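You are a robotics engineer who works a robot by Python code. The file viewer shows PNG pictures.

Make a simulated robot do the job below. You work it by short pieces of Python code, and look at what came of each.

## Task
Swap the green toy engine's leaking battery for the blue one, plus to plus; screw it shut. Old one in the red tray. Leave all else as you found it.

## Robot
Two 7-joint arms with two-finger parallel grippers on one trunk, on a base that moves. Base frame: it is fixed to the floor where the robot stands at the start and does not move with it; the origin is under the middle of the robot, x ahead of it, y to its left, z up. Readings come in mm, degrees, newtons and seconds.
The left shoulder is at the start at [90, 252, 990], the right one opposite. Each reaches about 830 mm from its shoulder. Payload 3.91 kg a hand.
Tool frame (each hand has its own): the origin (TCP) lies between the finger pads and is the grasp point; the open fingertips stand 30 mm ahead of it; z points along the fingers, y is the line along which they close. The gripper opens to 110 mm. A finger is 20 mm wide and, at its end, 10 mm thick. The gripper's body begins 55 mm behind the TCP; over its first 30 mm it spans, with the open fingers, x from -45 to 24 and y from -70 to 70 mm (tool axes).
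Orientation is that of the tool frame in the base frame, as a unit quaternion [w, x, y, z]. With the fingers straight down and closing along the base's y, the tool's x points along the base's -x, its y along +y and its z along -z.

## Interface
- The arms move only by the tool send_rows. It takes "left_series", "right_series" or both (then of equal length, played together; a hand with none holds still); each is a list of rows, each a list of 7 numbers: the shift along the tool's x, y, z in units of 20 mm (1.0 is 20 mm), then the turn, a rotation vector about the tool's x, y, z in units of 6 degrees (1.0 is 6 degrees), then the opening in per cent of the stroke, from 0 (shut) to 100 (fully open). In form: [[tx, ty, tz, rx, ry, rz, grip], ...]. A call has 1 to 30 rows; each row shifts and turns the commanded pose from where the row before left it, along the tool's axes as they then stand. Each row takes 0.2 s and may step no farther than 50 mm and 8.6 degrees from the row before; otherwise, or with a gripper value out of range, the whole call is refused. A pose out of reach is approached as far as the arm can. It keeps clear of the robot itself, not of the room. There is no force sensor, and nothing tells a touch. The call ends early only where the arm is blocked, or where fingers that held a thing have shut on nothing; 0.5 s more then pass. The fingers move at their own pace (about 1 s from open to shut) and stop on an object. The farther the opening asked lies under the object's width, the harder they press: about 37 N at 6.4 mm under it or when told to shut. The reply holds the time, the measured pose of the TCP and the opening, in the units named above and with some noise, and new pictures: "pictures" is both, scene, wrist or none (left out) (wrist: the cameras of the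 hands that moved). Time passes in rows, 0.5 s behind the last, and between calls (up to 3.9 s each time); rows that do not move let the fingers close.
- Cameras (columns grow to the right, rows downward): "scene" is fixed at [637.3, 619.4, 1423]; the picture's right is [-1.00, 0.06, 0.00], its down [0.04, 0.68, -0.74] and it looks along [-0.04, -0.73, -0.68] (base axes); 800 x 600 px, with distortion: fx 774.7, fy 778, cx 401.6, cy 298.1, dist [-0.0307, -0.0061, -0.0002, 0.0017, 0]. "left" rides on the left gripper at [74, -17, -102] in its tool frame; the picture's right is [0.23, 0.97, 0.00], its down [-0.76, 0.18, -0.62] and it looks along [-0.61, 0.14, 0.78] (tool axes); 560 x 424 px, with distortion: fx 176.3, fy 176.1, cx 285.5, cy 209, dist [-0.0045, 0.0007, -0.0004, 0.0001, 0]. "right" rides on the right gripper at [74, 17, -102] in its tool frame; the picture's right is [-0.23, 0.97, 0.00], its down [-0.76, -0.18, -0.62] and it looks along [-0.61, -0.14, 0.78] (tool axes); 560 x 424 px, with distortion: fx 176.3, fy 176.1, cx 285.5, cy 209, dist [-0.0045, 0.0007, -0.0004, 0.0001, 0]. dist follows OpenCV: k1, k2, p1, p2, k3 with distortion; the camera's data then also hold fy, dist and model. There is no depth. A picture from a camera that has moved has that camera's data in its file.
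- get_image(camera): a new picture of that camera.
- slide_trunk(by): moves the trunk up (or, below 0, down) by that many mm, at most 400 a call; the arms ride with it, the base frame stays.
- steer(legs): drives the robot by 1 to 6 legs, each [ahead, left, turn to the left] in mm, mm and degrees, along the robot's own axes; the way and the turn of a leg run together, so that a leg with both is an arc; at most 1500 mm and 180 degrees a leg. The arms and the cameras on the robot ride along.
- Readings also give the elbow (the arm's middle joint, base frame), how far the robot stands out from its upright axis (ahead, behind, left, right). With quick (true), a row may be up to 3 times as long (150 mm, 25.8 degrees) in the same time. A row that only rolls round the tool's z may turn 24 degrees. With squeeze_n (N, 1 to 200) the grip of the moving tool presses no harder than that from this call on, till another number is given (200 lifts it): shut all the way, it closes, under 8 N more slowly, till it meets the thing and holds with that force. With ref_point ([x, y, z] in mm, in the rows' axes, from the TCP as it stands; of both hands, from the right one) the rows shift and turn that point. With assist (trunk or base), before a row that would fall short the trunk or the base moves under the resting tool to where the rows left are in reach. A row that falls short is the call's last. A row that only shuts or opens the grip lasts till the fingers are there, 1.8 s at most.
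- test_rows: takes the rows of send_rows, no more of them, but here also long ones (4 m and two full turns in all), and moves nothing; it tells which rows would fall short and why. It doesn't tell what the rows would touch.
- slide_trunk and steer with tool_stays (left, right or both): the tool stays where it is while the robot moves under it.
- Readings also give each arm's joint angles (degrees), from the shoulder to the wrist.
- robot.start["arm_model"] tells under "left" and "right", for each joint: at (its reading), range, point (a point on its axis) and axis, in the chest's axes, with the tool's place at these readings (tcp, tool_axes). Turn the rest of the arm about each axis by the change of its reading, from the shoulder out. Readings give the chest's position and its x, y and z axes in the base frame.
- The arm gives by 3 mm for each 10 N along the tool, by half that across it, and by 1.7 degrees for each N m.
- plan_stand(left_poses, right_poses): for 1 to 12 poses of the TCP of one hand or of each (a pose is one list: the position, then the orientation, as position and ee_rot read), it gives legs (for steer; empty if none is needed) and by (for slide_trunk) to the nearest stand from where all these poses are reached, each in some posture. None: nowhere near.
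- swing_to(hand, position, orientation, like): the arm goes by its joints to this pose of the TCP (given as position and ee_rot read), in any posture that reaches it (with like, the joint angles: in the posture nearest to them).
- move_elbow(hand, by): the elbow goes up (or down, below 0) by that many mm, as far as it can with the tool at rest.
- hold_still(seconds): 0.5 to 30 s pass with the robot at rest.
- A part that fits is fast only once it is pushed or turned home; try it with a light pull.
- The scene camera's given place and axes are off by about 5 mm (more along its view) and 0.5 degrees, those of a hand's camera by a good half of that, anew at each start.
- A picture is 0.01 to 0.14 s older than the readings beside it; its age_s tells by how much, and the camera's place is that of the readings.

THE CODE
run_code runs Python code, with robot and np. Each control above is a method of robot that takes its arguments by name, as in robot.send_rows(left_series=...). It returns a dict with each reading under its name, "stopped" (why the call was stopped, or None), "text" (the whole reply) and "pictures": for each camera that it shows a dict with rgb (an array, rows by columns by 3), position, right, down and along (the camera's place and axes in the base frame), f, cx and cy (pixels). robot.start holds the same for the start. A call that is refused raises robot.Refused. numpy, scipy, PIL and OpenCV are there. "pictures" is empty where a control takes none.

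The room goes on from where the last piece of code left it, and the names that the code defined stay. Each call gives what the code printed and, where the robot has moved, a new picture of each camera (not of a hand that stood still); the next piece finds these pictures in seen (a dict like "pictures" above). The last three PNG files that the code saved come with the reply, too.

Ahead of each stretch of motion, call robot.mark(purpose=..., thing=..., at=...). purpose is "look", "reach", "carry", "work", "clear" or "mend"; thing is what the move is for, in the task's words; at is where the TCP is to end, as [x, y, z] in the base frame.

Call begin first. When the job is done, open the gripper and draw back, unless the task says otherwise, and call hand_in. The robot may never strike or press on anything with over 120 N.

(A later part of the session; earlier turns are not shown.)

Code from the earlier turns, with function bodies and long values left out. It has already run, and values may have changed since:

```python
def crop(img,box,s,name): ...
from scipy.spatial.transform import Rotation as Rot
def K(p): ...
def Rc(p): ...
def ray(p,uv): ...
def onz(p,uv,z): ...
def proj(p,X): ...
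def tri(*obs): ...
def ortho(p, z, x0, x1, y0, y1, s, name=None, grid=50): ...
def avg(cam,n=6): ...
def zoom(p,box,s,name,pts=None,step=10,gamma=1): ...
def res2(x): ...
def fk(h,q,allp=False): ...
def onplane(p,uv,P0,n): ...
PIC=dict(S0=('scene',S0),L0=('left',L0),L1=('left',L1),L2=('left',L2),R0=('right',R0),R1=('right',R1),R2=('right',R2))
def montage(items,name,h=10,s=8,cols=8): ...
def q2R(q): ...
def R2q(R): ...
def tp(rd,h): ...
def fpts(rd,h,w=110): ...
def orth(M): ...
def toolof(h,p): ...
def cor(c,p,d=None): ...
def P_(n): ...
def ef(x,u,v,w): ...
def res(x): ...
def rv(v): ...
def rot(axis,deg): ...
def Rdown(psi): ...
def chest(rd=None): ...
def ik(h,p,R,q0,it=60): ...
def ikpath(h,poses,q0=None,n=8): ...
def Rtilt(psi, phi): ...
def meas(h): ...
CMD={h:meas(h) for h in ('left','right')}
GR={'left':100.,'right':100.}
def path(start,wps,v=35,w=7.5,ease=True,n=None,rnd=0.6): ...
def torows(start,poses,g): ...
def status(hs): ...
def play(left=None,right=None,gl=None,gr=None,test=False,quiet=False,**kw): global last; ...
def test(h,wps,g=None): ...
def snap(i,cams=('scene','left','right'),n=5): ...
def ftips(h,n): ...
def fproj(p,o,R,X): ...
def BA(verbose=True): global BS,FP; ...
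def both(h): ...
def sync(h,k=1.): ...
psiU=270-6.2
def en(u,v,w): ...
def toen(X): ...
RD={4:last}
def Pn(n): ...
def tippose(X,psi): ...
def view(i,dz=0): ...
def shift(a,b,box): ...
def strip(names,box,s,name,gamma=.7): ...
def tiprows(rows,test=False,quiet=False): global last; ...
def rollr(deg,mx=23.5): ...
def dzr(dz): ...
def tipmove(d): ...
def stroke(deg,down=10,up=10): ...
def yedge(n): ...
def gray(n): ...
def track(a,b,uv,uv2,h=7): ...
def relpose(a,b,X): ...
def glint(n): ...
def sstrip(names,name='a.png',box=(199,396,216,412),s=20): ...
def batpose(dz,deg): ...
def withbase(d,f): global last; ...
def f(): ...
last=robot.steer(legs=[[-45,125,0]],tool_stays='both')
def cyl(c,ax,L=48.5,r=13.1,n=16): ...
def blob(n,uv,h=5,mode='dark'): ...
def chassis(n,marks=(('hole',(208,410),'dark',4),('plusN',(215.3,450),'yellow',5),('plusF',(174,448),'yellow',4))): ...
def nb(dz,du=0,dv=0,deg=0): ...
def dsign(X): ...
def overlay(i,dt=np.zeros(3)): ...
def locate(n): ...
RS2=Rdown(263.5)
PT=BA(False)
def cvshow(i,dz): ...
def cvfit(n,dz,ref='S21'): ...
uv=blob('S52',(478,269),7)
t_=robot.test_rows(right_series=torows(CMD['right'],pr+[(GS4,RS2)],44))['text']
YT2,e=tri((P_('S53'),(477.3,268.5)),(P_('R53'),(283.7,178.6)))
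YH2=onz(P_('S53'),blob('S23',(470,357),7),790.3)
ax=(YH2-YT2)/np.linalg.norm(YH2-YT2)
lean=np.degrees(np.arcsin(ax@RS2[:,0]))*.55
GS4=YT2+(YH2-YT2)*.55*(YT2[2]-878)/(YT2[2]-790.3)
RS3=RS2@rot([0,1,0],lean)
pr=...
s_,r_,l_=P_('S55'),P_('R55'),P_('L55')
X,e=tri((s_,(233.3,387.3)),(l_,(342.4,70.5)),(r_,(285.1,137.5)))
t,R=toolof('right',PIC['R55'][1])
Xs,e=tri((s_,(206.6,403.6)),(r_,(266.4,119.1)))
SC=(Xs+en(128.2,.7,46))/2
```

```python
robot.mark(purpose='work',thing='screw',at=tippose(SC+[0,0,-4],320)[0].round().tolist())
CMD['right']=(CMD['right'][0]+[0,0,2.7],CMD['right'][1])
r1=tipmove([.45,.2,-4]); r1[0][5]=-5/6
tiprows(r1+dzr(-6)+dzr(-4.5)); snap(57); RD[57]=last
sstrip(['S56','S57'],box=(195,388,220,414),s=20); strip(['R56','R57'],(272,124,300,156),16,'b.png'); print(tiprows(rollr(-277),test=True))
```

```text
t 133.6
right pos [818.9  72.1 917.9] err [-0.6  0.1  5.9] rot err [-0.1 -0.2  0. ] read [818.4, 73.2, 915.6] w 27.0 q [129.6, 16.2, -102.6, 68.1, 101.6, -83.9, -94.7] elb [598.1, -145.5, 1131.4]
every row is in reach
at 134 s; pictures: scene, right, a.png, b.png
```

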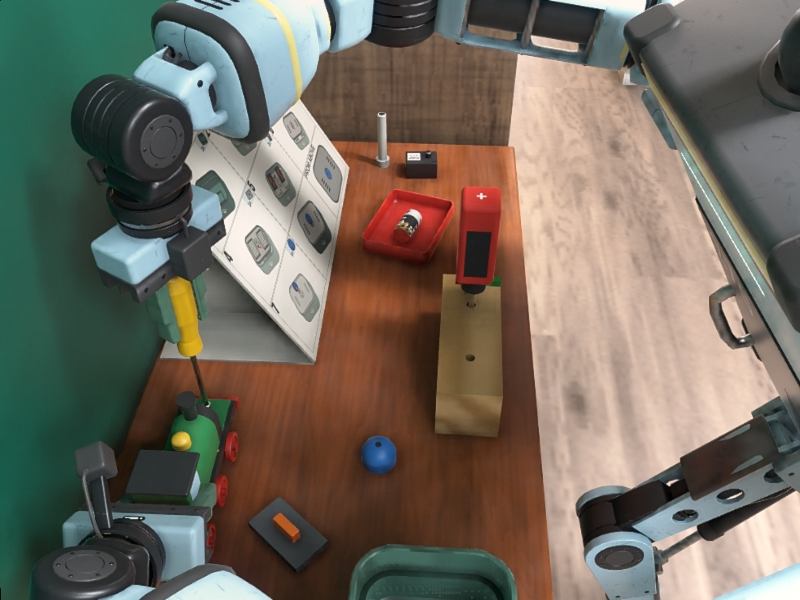

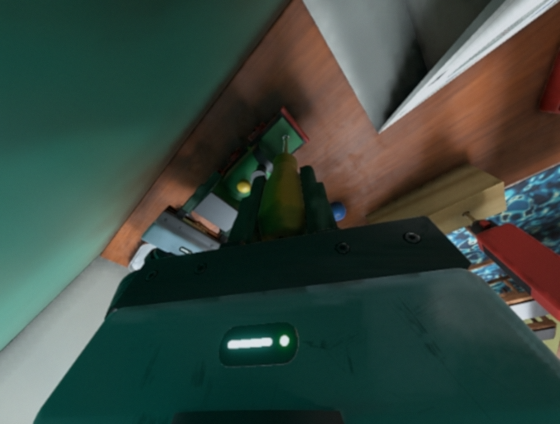

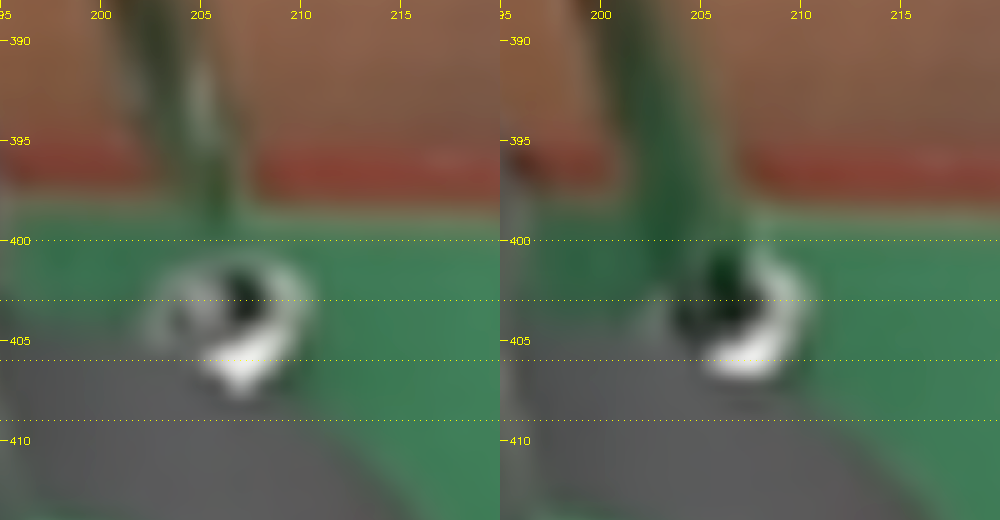

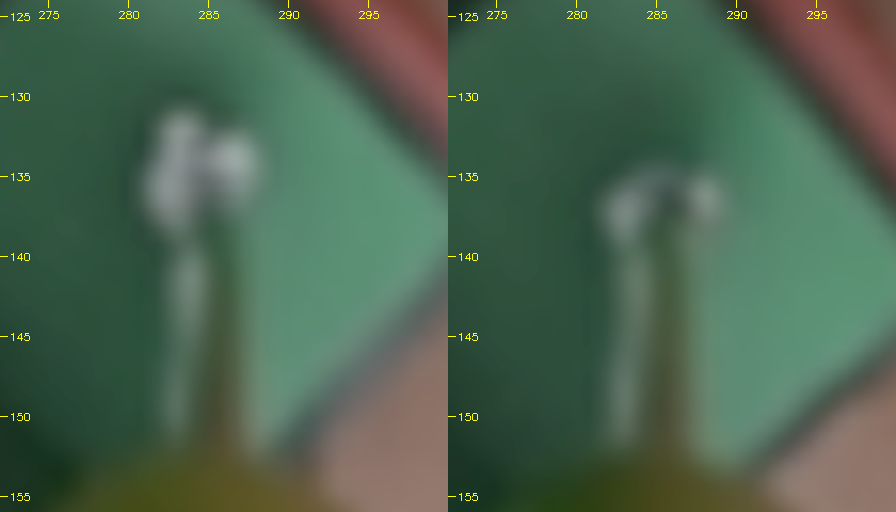

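```python
print(CMD['right'], GR)
print(status(['left','right']))
```

```text
(array([819.497,  72.086, 912.   ]), array([[ 0.819, -0.574,  0.   ],
       [-0.574, -0.819,  0.   ],
       [ 0.   ,  0.   , -1.   ]])) {'left': np.int64(0), 'right': np.int64(0)}
left pos [832.9 207.4 784.9] err [-0.3  0.8  0.3] rot err [-0.1  0.4  0.1] read [833.3, 206.9, 785.7] w 51.7 q [93.9, 16.0, -69.5, 48.6, 118.0, -65.8, 97.7] elb [574.5, 490.4, 950.9]
right pos [818.9  72.1 917.9] err [-0.6  0.1  5.9] rot err [-0.1 -0.2  0. ] read [818.4, 73.2, 915.6] w 27.0 q [129.6, 16.2, -102.6, 68.1, 101.6, -83.9, -94.7] elb [598.1, -145.5, 1131.4]
None
at 134 s; pictures: none, as the robot has not moved
```

```python
robot.mark(purpose='work',thing='screw of the green toy engine',at=[819.5,72.1,913])
tiprows(rollr(-277))
view(58)
sstrip(['S5','S56','S57','S58'],'s.png')
```

```text
t 136.8
right pos [818.5  73.2 917.5] err [-0.6  0.7  5.5] rot err [-0.1  0.1  0.4] read [820.0, 72.1, 915.7] w 27.0 q [146.7, 6.8, -136.5, 68.1, 134.1, -65.8, 171.9] elb [584.5, -93.6, 1214.6]
tip by camera pose [818.3  72.5 764.7] by reading [820.1  71.4 762.9] cmd [819.1  72.  759.2]
at 137 s; pictures: scene, right, v.png, s.png
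```

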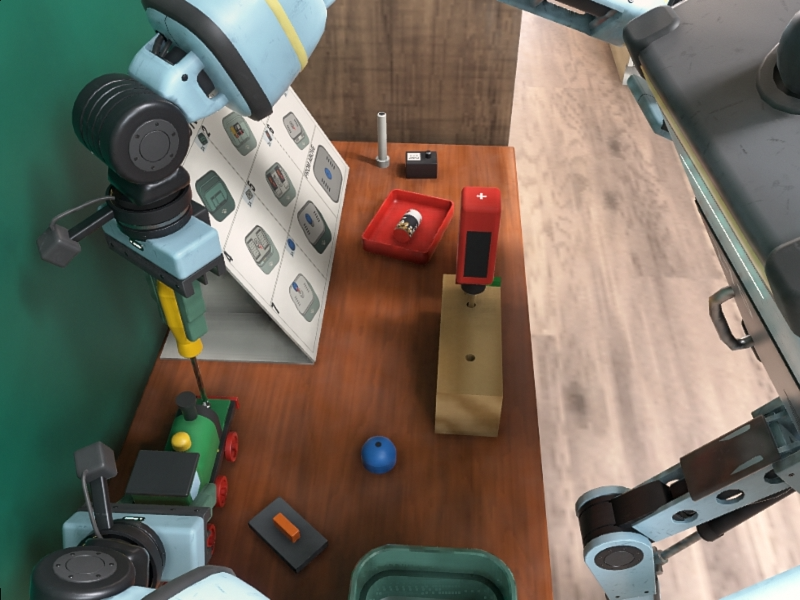

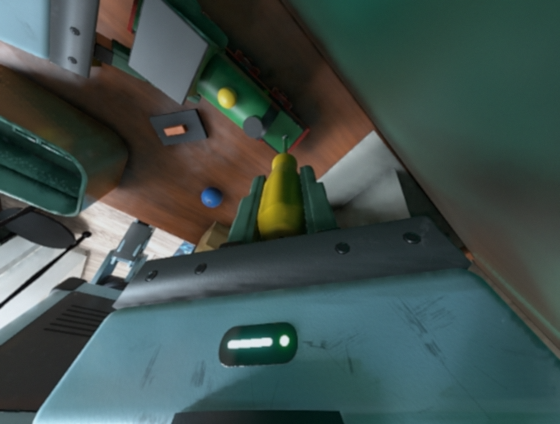

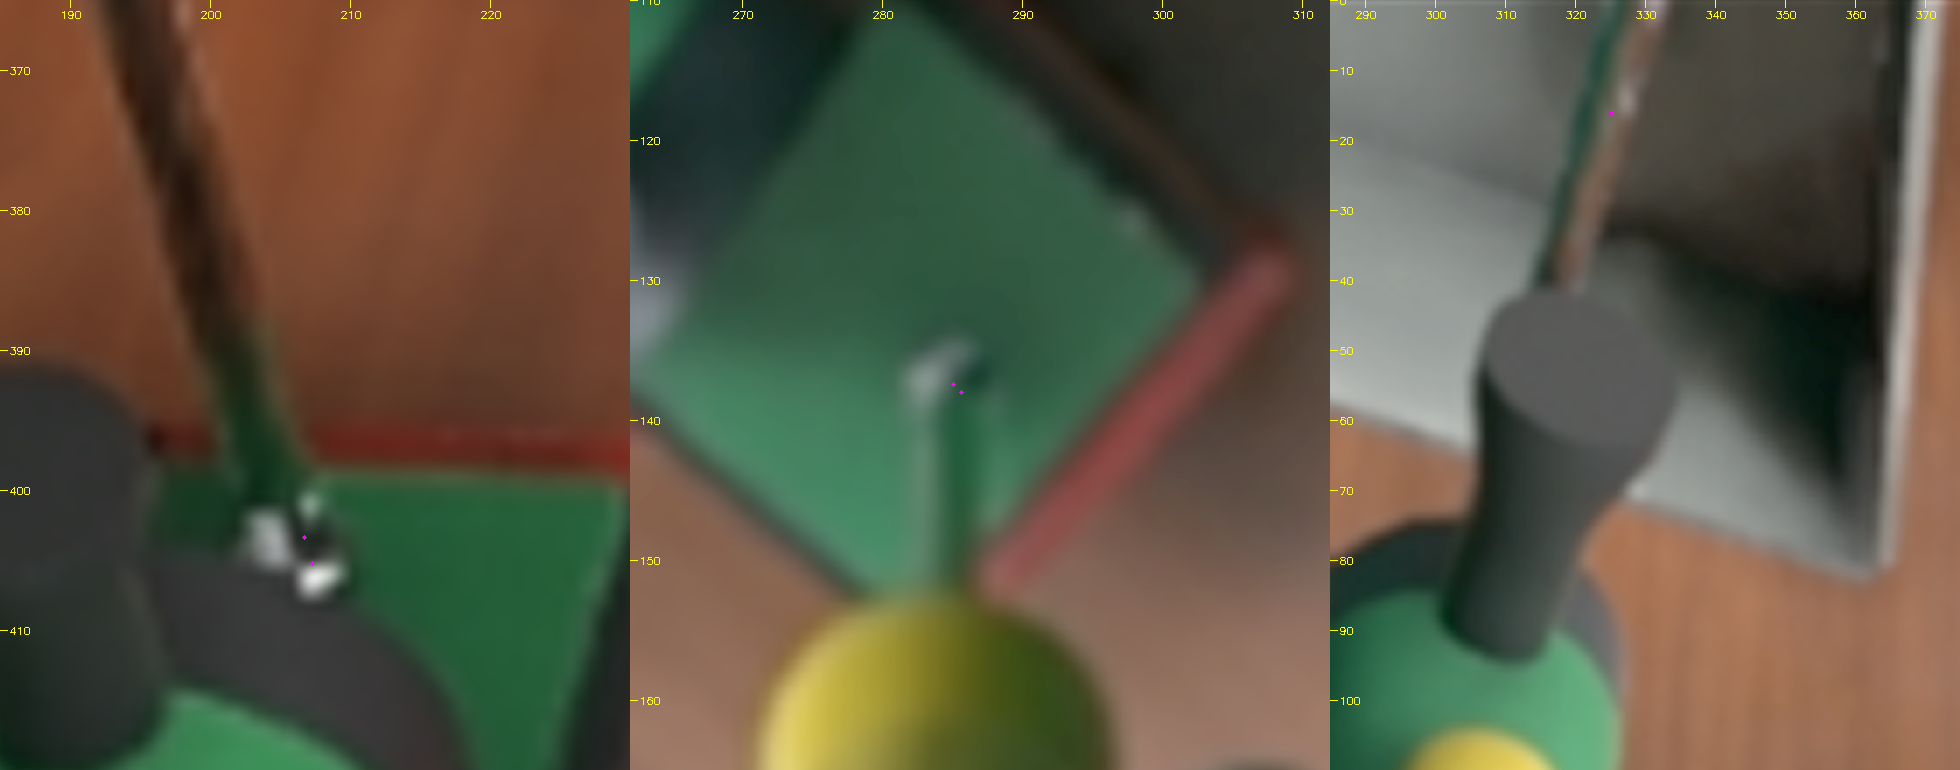

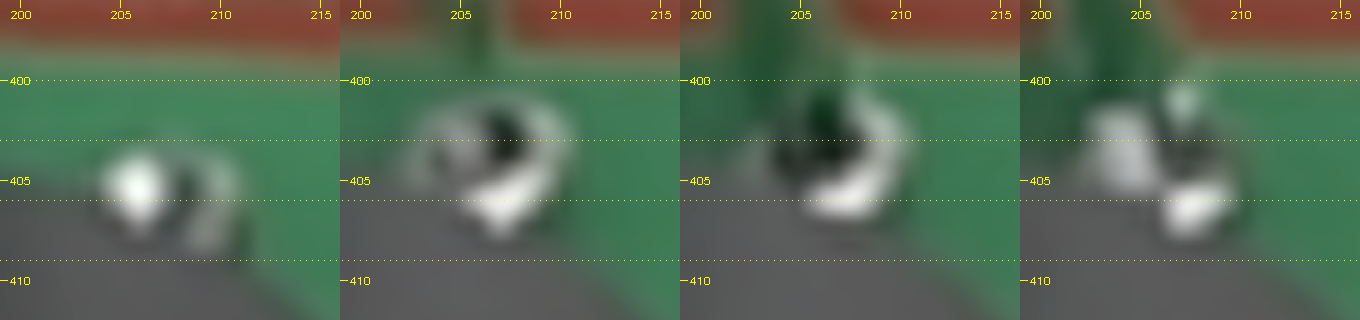

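```python
def tstroke(dn=0.5,deg=277,back=277):
    tiprows(dzr(8)+dzr(4.5)+rollr(back)+dzr(-7.5)+dzr(-5-dn)+rollr(-deg))
tstroke(0.3)
view(59)
sstrip(['S5','S56','S58','S59'],'s.png')
```

```text
t 143.3
right pos [818.1  72.4 915.6] err [-0.9  0.   3.9] rot err [-0.  -0.2 -0.1] read [819.2, 72.9, 915.6] w 27.0 q [146.8, 6.9, -136.6, 68.6, 133.8, -65.3, 172.6] elb [585.3, -98.7, 1213.3]
tip by camera pose [818.7  71.9 762.8] by reading [819.9  72.4 762.8] cmd [819.1  72.  758.9]
at 143 s; pictures: scene, v.png, s.png
```

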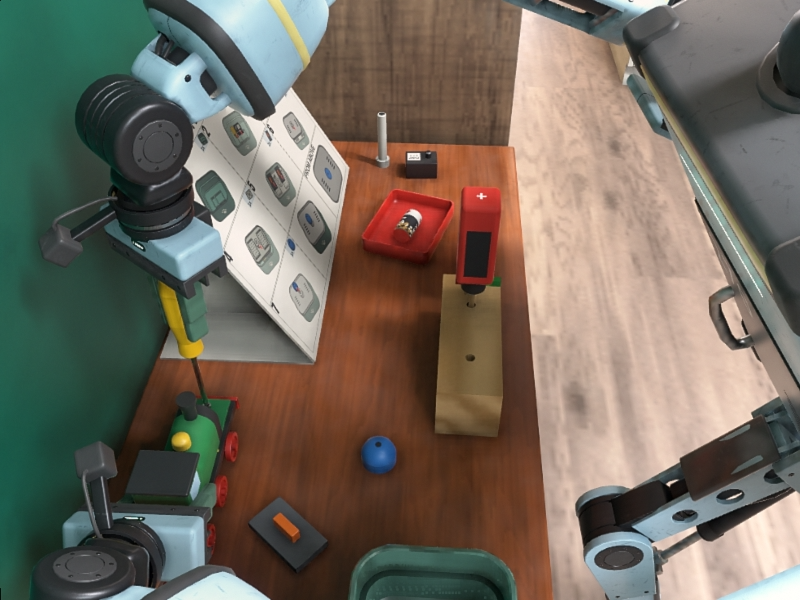

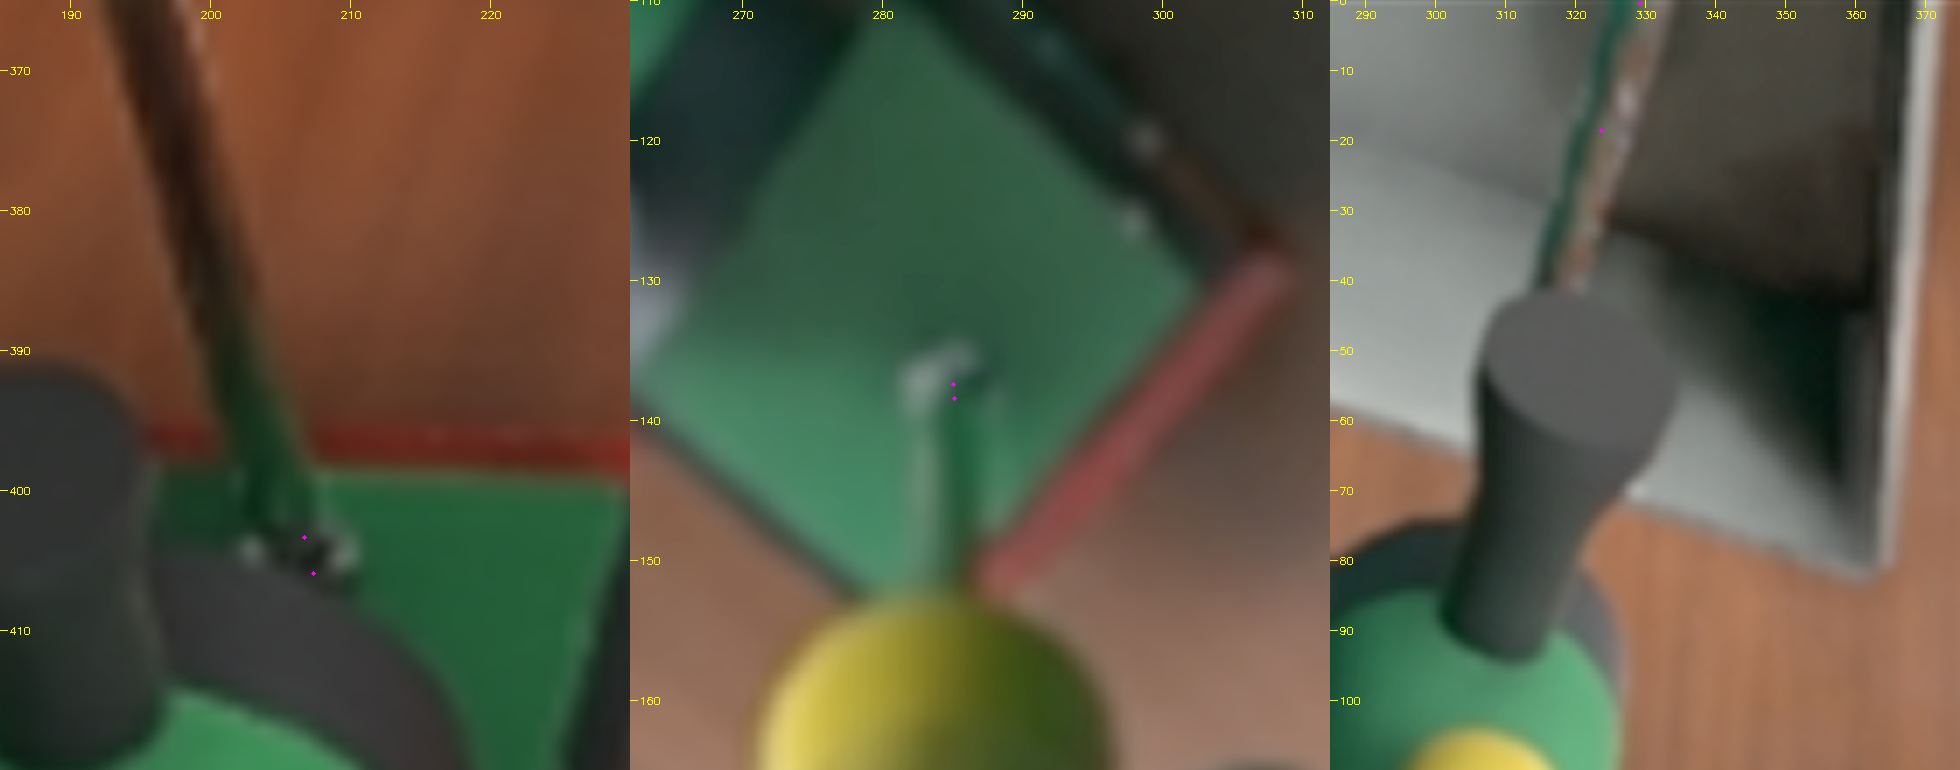

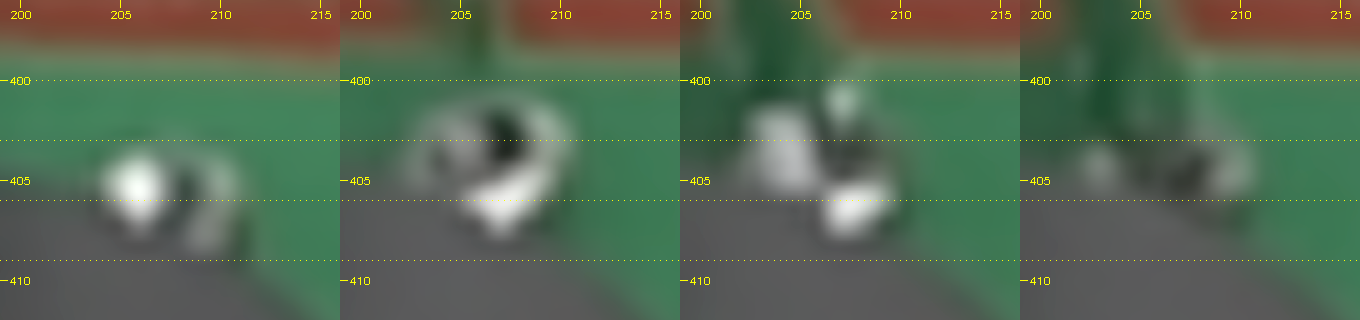

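```python
BX=(170,325,210,365)
print('58->59',shift('S58','S59',BX))
tstroke(0.7)
view(60)
print('59->60',shift('S59','S60',BX))
sstrip(['S5','S56','S58','S59','S60'],'s.png')
```

```text
58->59 (array([0.76, 0.39], dtype=float32), 0.99)
t 149.8
right pos [819.1  71.7 915.5] err [ 0.  -0.7  4.5] rot err [ 0.4 -0.2  0. ] read [819.6, 73.4, 914.3] w 27.0 q [146.7, 7.2, -136.3, 68.7, 133.7, -65.2, 172.4] elb [584.8, -102.2, 1210.4]
tip by camera pose [819.7  72.3 762.7] by reading [820.5  74.  761.5] cmd [819.1  72.  758.2]
59->60 (array([-0.33,  0.23], dtype=float32), 0.99)
at 150 s; pictures: scene, v.png, s.png
```

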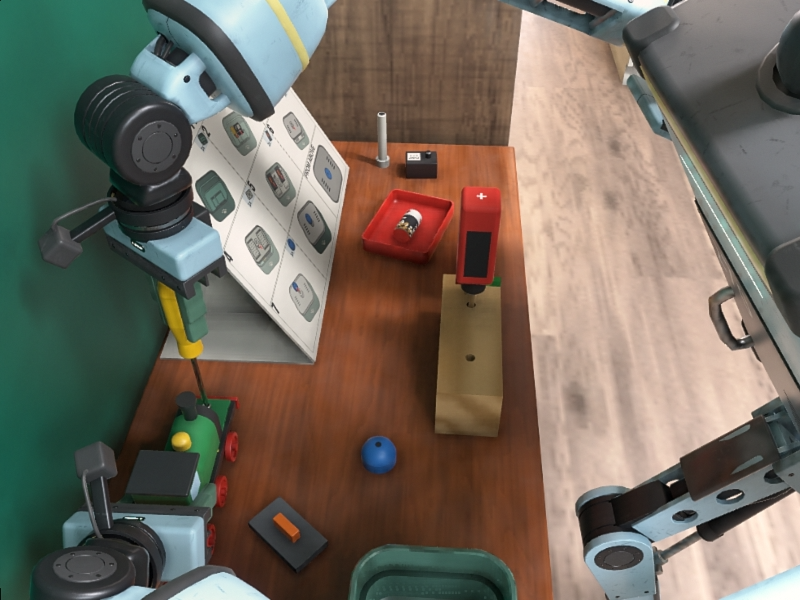

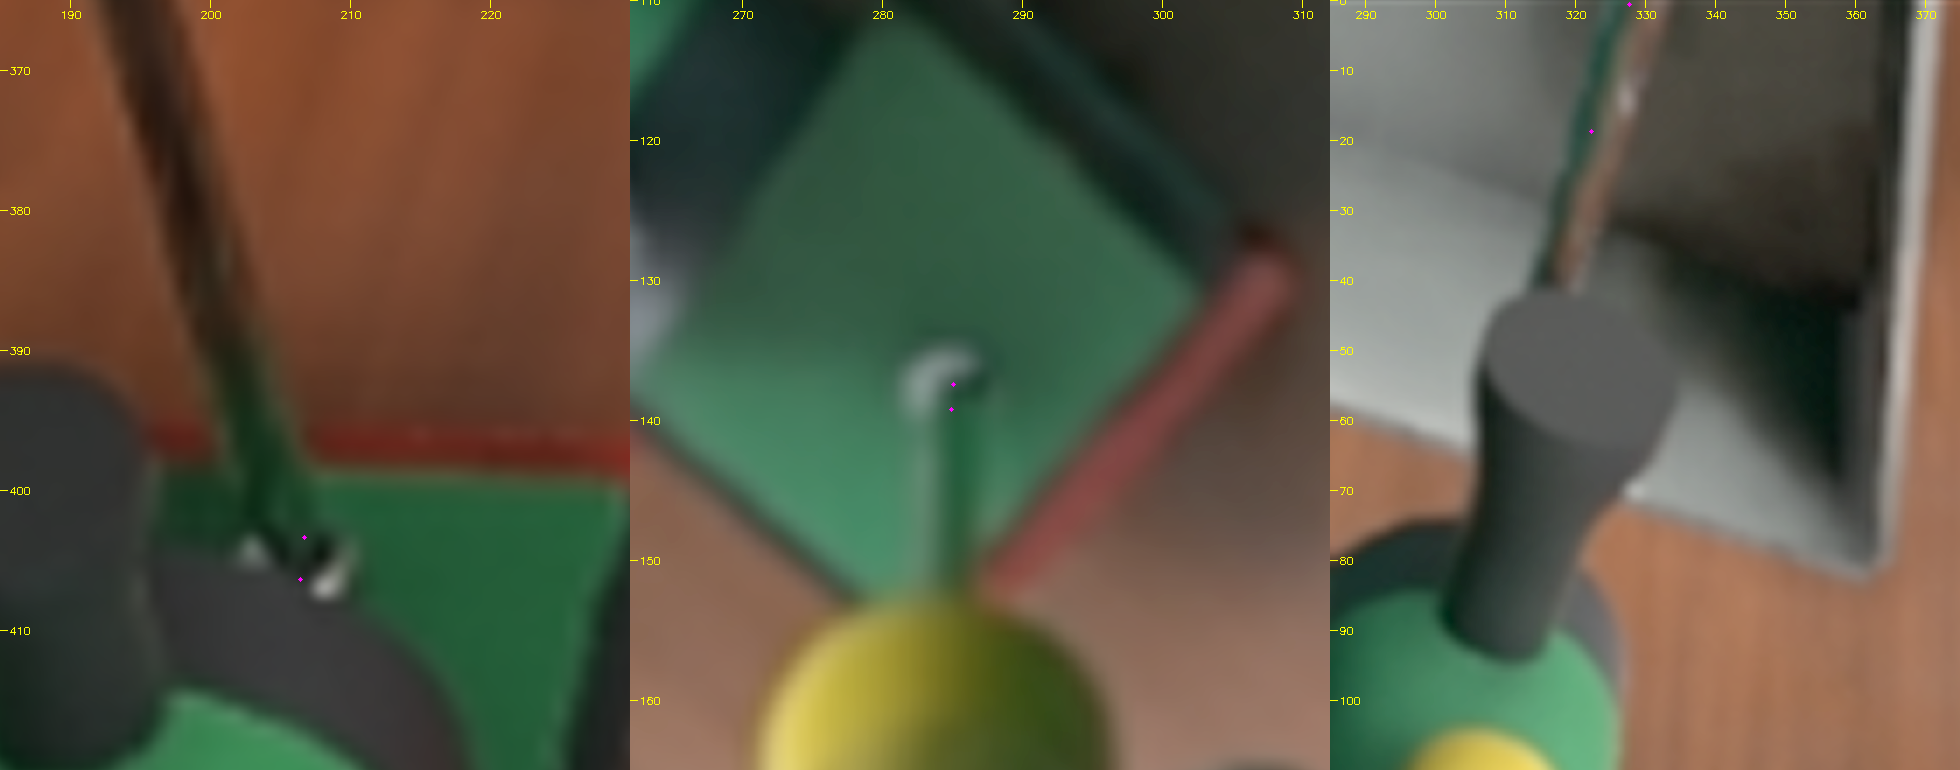

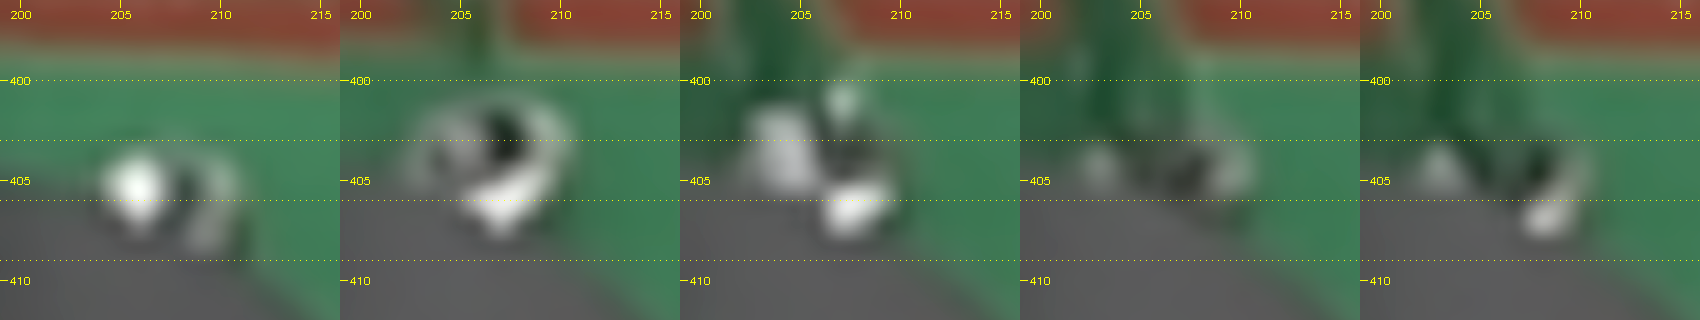

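```python
tstroke(0.7)
view(61)
print('60->61',shift('S60','S61',BX),'58->61',shift('S58','S61',BX))
sstrip(['S5','S58','S59','S60','S61'],'s.png')
```

```text
t 156.2
right pos [817.8  72.2 916. ] err [-1.3 -0.2  5.7] rot err [ 0.1 -0.3  0.1] read [818.8, 72.5, 914.0] w 27.0 q [147.1, 6.6, -137.2, 68.8, 134.5, -64.7, 172.2] elb [587.1, -99.0, 1216.9]
tip by camera pose [818.5  72.  763.2] by reading [819.7  72.4 761.2] cmd [819.1  72.  757.5]
60->61 (array([0.84, 0.24], dtype=float32), 0.99) 58->61 (array([1.34, 0.83], dtype=float32), 0.96)
at 156 s; pictures: scene, v.png, s.png
```

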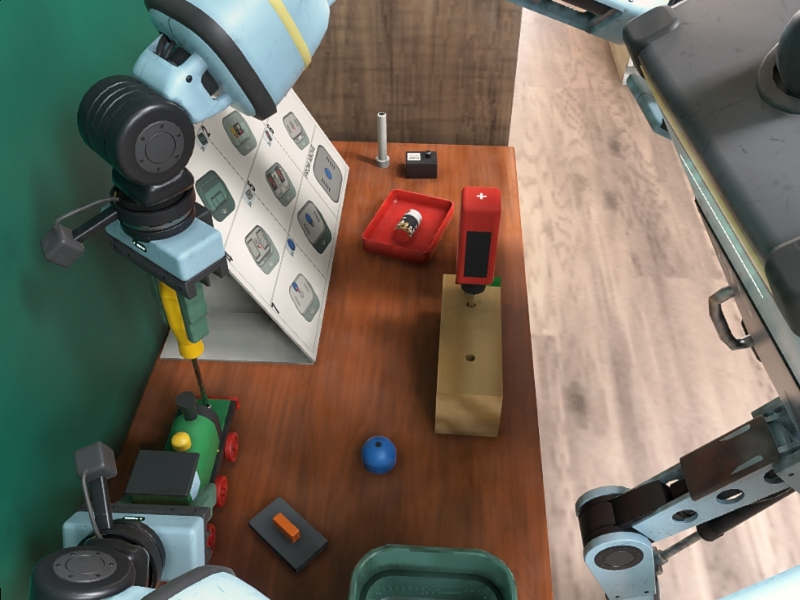

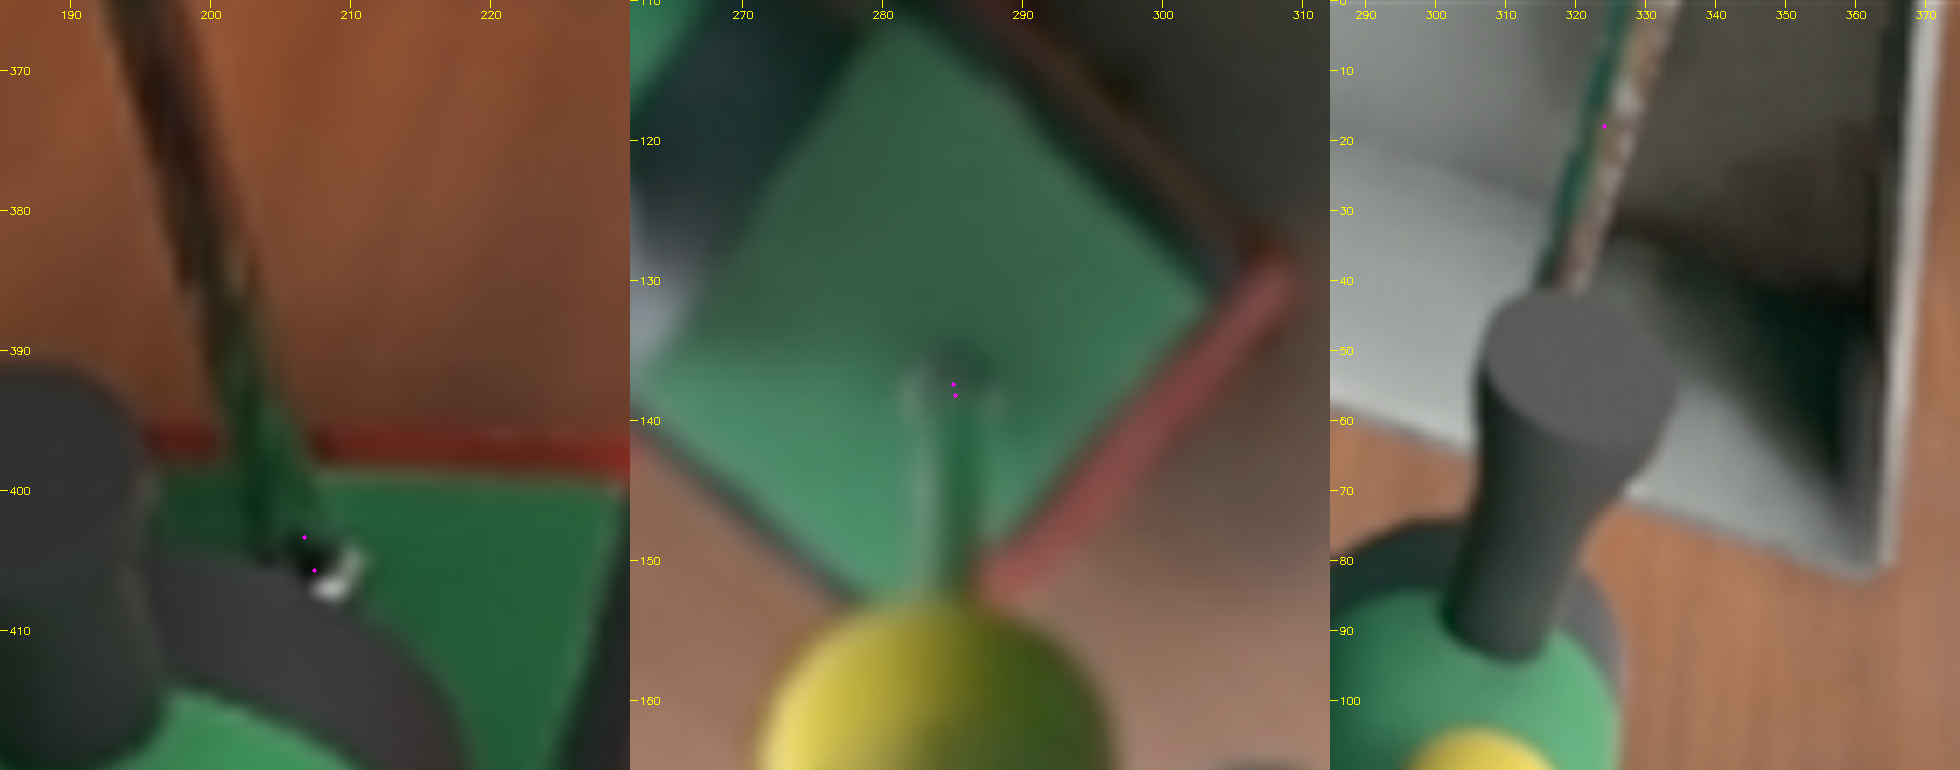

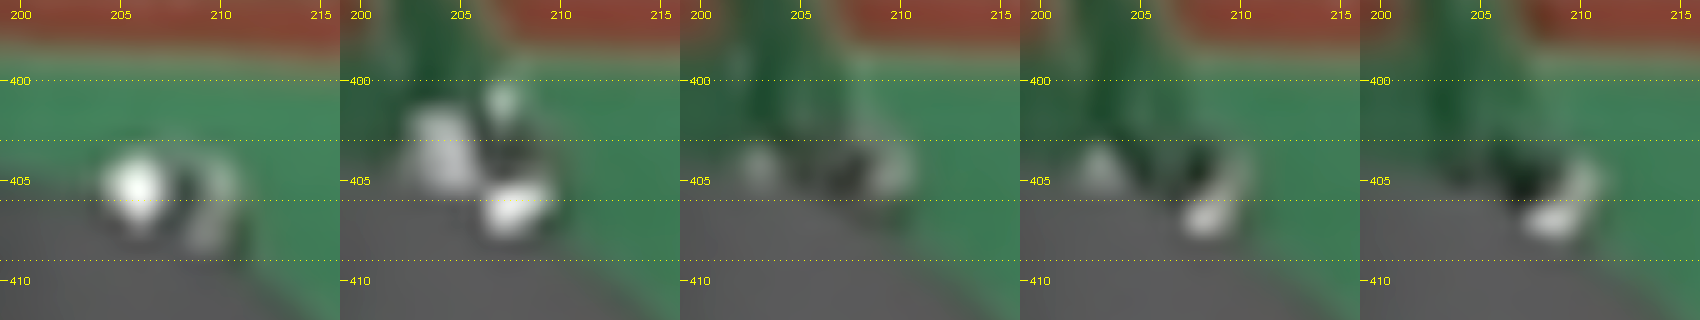

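```python
strip(['R58','R59','R60','R61'],(240,125,330,245),5,'a.png')
strip(['S58','S59','S60','S61'],(150,275,230,415),6,'b.png')
strip(['L58','L59','L60','L61'],(290,0,350,70),8,'c.png')
print(last['text'])
```

```text
t: 156.2
left_position: [833.4, 207.1, 785.7]
left_ee_rot: [-0.345, -0.595, 0.657, -0.309]
left_gripper_width: 51.7
left_joint angles: [94.1, 16.2, -69.5, 49.0, 118.0, -65.8, 98.0]
left_elbow: [573.1, 490.6, 949.7]
right_position: [818.8, 72.5, 914.0]
right_ee_rot: [0.0, 0.913, 0.407, 0.003]
right_gripper_width: 27.0
right_joint angles: [147.1, 6.6, -137.2, 68.8, 134.5, -64.7, 172.2]
right_elbow: [587.1, -99.0, 1216.9]
right joints allow a turn about the tool's z of: [0.0, -350.0]
trunk travel left (down, up): [-350.0, 164.0]
robot x, y, heading: [202.7, 175.1, -0.0]
stands out: [702.0, 307.0, 395.0, 348.0]
chest position: [259.0, 173.4, 1095.9]
chest axes: [[0.8599, -0.0011, -0.5105], [0.0013, 1.0, 0.0], [0.5105, -0.0007, 0.8599]]
at 156 s; pictures: a.png, b.png, c.png
```

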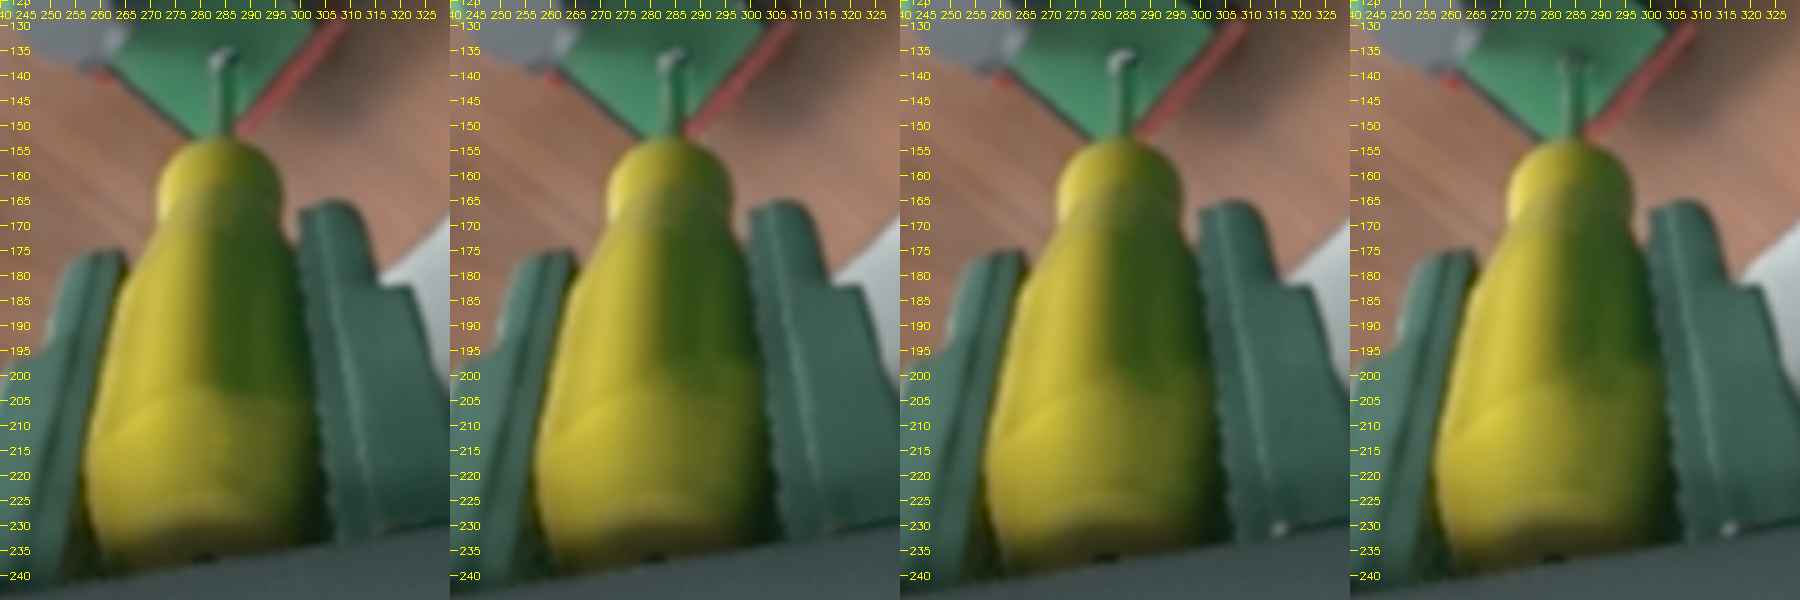

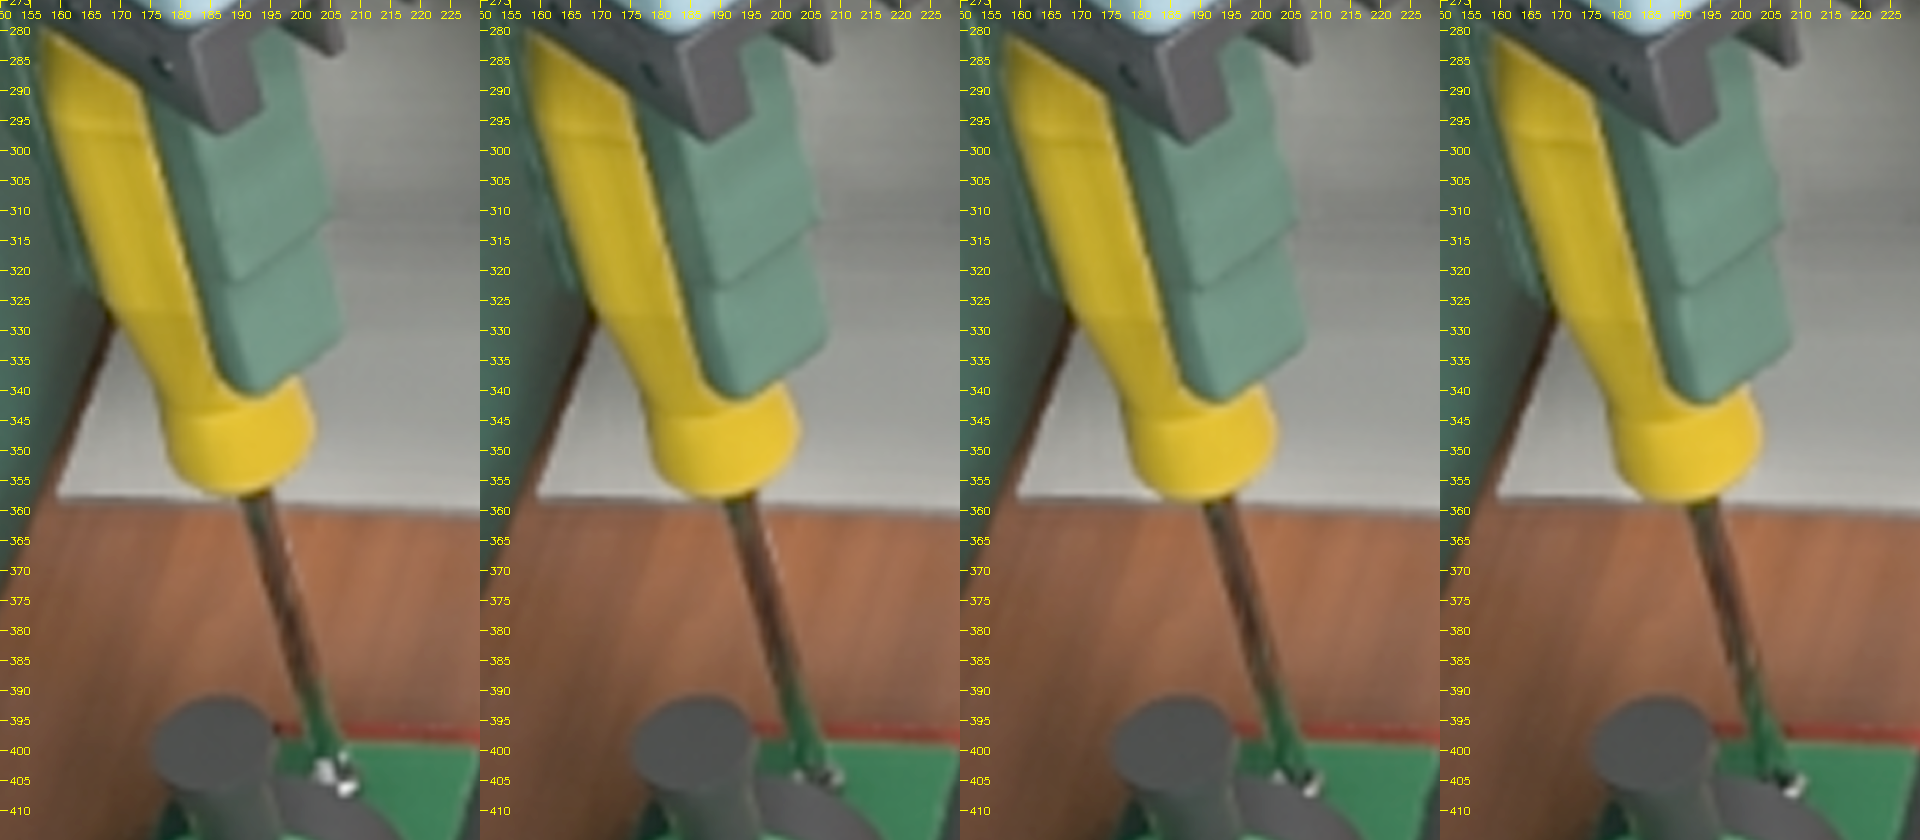

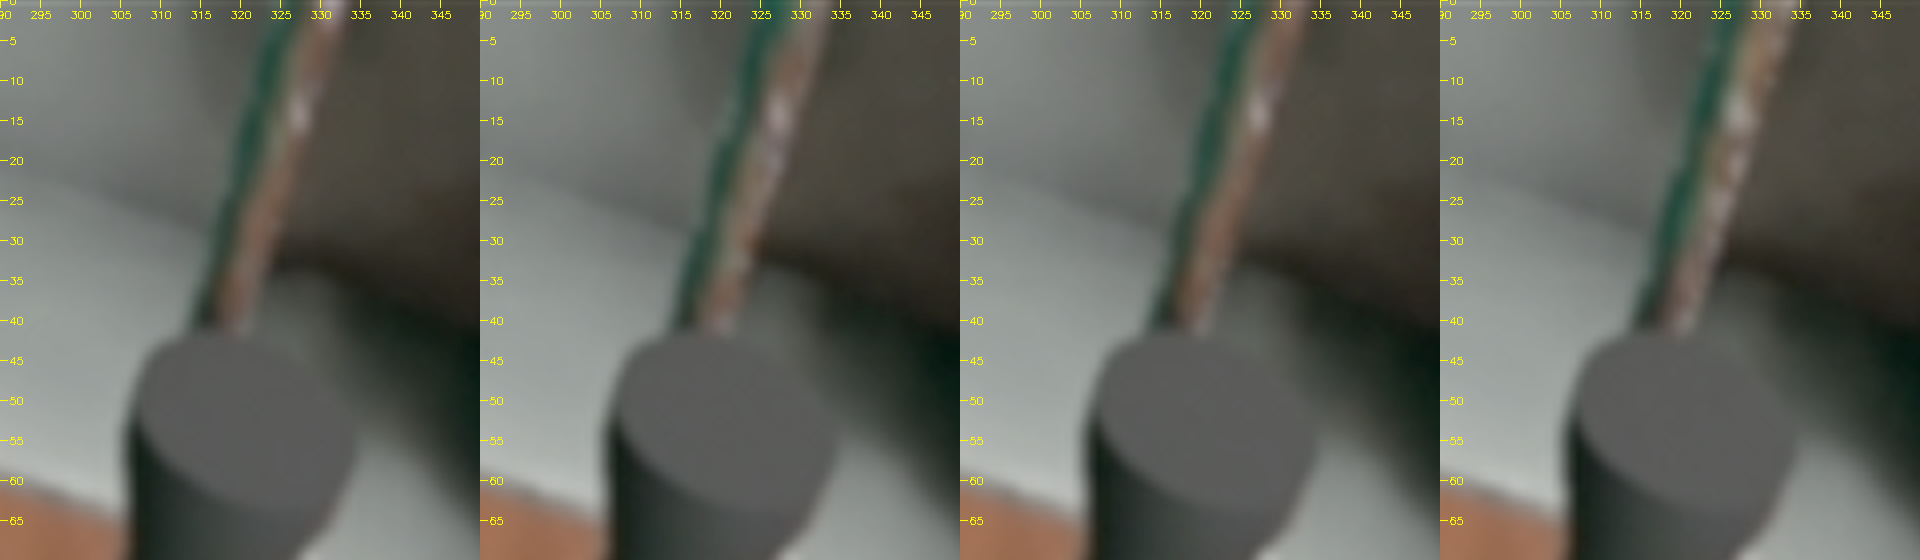

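```python
def edge(nm):
    im=PIC[nm][1]['rgb'].astype(float)[182:198,268:296,0].mean(0)
    hi=im[2:6].mean(); lo=im[20:24].mean(); mid=(hi+lo)/2
    k=np.where((im[:-1]>=mid)&(im[1:]<mid))[0]
    k=k[0] if len(k) else 0
    return round(268+k+(im[k]-mid)/(im[k]-im[k+1]),2), im.round(0).astype(int).tolist()
for n in ['R58','R59','R60','R61']: print(n,edge(n))
for a,b in [('S58','S59'),('S59','S60'),('S60','S61')]:
    print(a,b,'front corner',shift(a,b,(215,390,245,420)),'wheel',shift(a,b,(218,425,245,465)),'cab',shift(a,b,(130,445,205,490)),'rear wheel',shift(a,b,(208,470,235,512)),'chimney',shift(a,b,(170,385,197,425)))
print(sorted([k for k in PIC if k[0]=='R'],key=lambda s:int(''.join(c for c in s if c.isdigit()) or 0)))
```

```text
R58 (np.float64(278.55), [177, 181, 184, 183, 177, 170, 160, 150, 138, 124, 110, 96, 82, 68, 54, 44, 36, 32, 29, 27, 25, 25, 27, 28, 29, 28, 25, 22])
R59 (np.float64(278.45), [177, 181, 184, 183, 178, 170, 160, 150, 138, 124, 110, 95, 81, 67, 54, 44, 37, 33, 30, 27, 26, 26, 28, 30, 31, 29, 26, 24])
R60 (np.float64(278.51), [179, 183, 186, 185, 180, 172, 162, 151, 139, 125, 111, 96, 82, 68, 55, 44, 37, 32, 29, 26, 25, 25, 26, 29, 29, 28, 26, 23])
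R61 (np.float64(278.68), [187, 192, 195, 194, 189, 180, 170, 159, 147, 133, 119, 104, 90, 76, 62, 51, 44, 38, 33, 29, 27, 28, 29, 31, 31, 29, 27, 24])
S58 S59 front corner (array([ 0.09, -0.09], dtype=float32), 0.99) wheel (array([-0.02, -0.01], dtype=float32), 1.0) cab (array([ 0.09, -0.08], dtype=float32), 1.0) rear wheel (array([ 0.01, -0.02], dtype=float32), 1.0) chimney (array([ 0.07, -0.01], dtype=float32), 1.0)
S59 S60 front corner (array([-0.14,  0.05], dtype=float32), 0.98) wheel (array([0.05, 0.  ], dtype=float32), 0.99) cab (array([0.06, 0.1 ], dtype=float32), 1.0) rear wheel (array([0.08, 0.07], dtype=float32), 0.99) chimney (array([0.04, 0.03], dtype=float32), 1.0)
S60 S61 front corner (array([-0.06,  0.1 ], dtype=float32), 0.97) wheel (array([-0.02, -0.02], dtype=float32), 0.98) cab (array([-0.16,  0.04], dtype=float32), 1.0) rear wheel (array([-0.15,  0.02], dtype=float32), 0.99) chimney (array([-0.2 ,  0.03], dtype=float32), 1.0)
['R0', 'R1', 'R2', 'R3', 'R4', 'R5', 'R6', 'R7', 'R8', 'R9', 'R10', 'R11', 'R12', 'R13', 'R14', 'R15', 'R16', 'R17', 'R18', 'R19', 'R20', 'R21', 'R22', 'R23', 'R24', 'R25', 'R26', 'R27', 'R28', 'R29', 'R30', 'R33', 'R34', 'R35', 'R36', 'R37', 'R38', 'R39', 'R40', 'R41', 'R42', 'R43', 'R44', 'R45', 'R46', 'R47', 'R48', 'R49', 'R50', 'R51', 'R52', 'R53', 'R54', 'R55', 'R56', 'R57', 'R58', 'R59', 'R60', 'R61']
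at 156 s; pictures: none, as the robot has not moved
```

```python
def lag(n=12):
    e=[];z=[]
    for i in range(n):
        m=meas('right'); e.append(np.degrees(Rot.from_matrix(m[1]@CMD['right'][1].T).as_rotvec())); z.append(m[0])
    r=tp(last,'right'); er=np.degrees(Rot.from_matrix(r[1]@CMD['right'][1].T).as_rotvec())
    print('rot err',np.mean(e,0).round(2),'sd',np.std(e,0).round(2),'read',er.round(2),'pos',np.mean(z,0).round(1),'sd',np.std(z,0).round(2),'read',r[0],'w',last['right_gripper_width'])
    return (np.mean(e,0)[2]+er[2])/2
lag()
tstroke(0.7,deg=115)
snap(62); lag()
for a,b in [('S61','S62')]:
    print(a,b,'front corner',shift(a,b,(215,390,245,420)),'wheel',shift(a,b,(218,425,245,465)),'cab',shift(a,b,(130,445,205,490)))
sstrip(['S5','S59','S60','S61','S62'],'s.png')
strip(['R60','R61','R62'],(240,125,330,245),5,'a.png')
```

```text
rot err [ 0.06 -0.26  0.14] sd [0. 0. 0.] read [ 0.14 -0.31  0.05] pos [817.8  72.2 916. ] sd [0. 0. 0.] read [818.8  72.5 914. ] w 27.0
t 160.8
right pos [819.7  72.2 914.5] err [0.8 0.6 4.9] rot err [-0.1  0.   0.3] read [818.8, 71.9, 913.8] w 27.0 q [134.4, 15.0, -111.1, 68.3, 108.9, -79.2, 18.7] elb [598.4, -137.5, 1152.4]
rot err [-0.11  0.01  0.28] sd [0. 0. 0.] read [-0.22 -0.06  0.27] pos [819.7  72.2 914.5] sd [0. 0. 0.] read [818.8  71.9 913.8] w 27.0
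S61 S62 front corner (array([ 0.13, -0.21], dtype=float32), 0.99) wheel (array([0.08, 0.01], dtype=float32), 0.99) cab (array([ 0.16, -0.24], dtype=float32), 1.0)
at 161 s; pictures: scene, right, s.png, a.png
```

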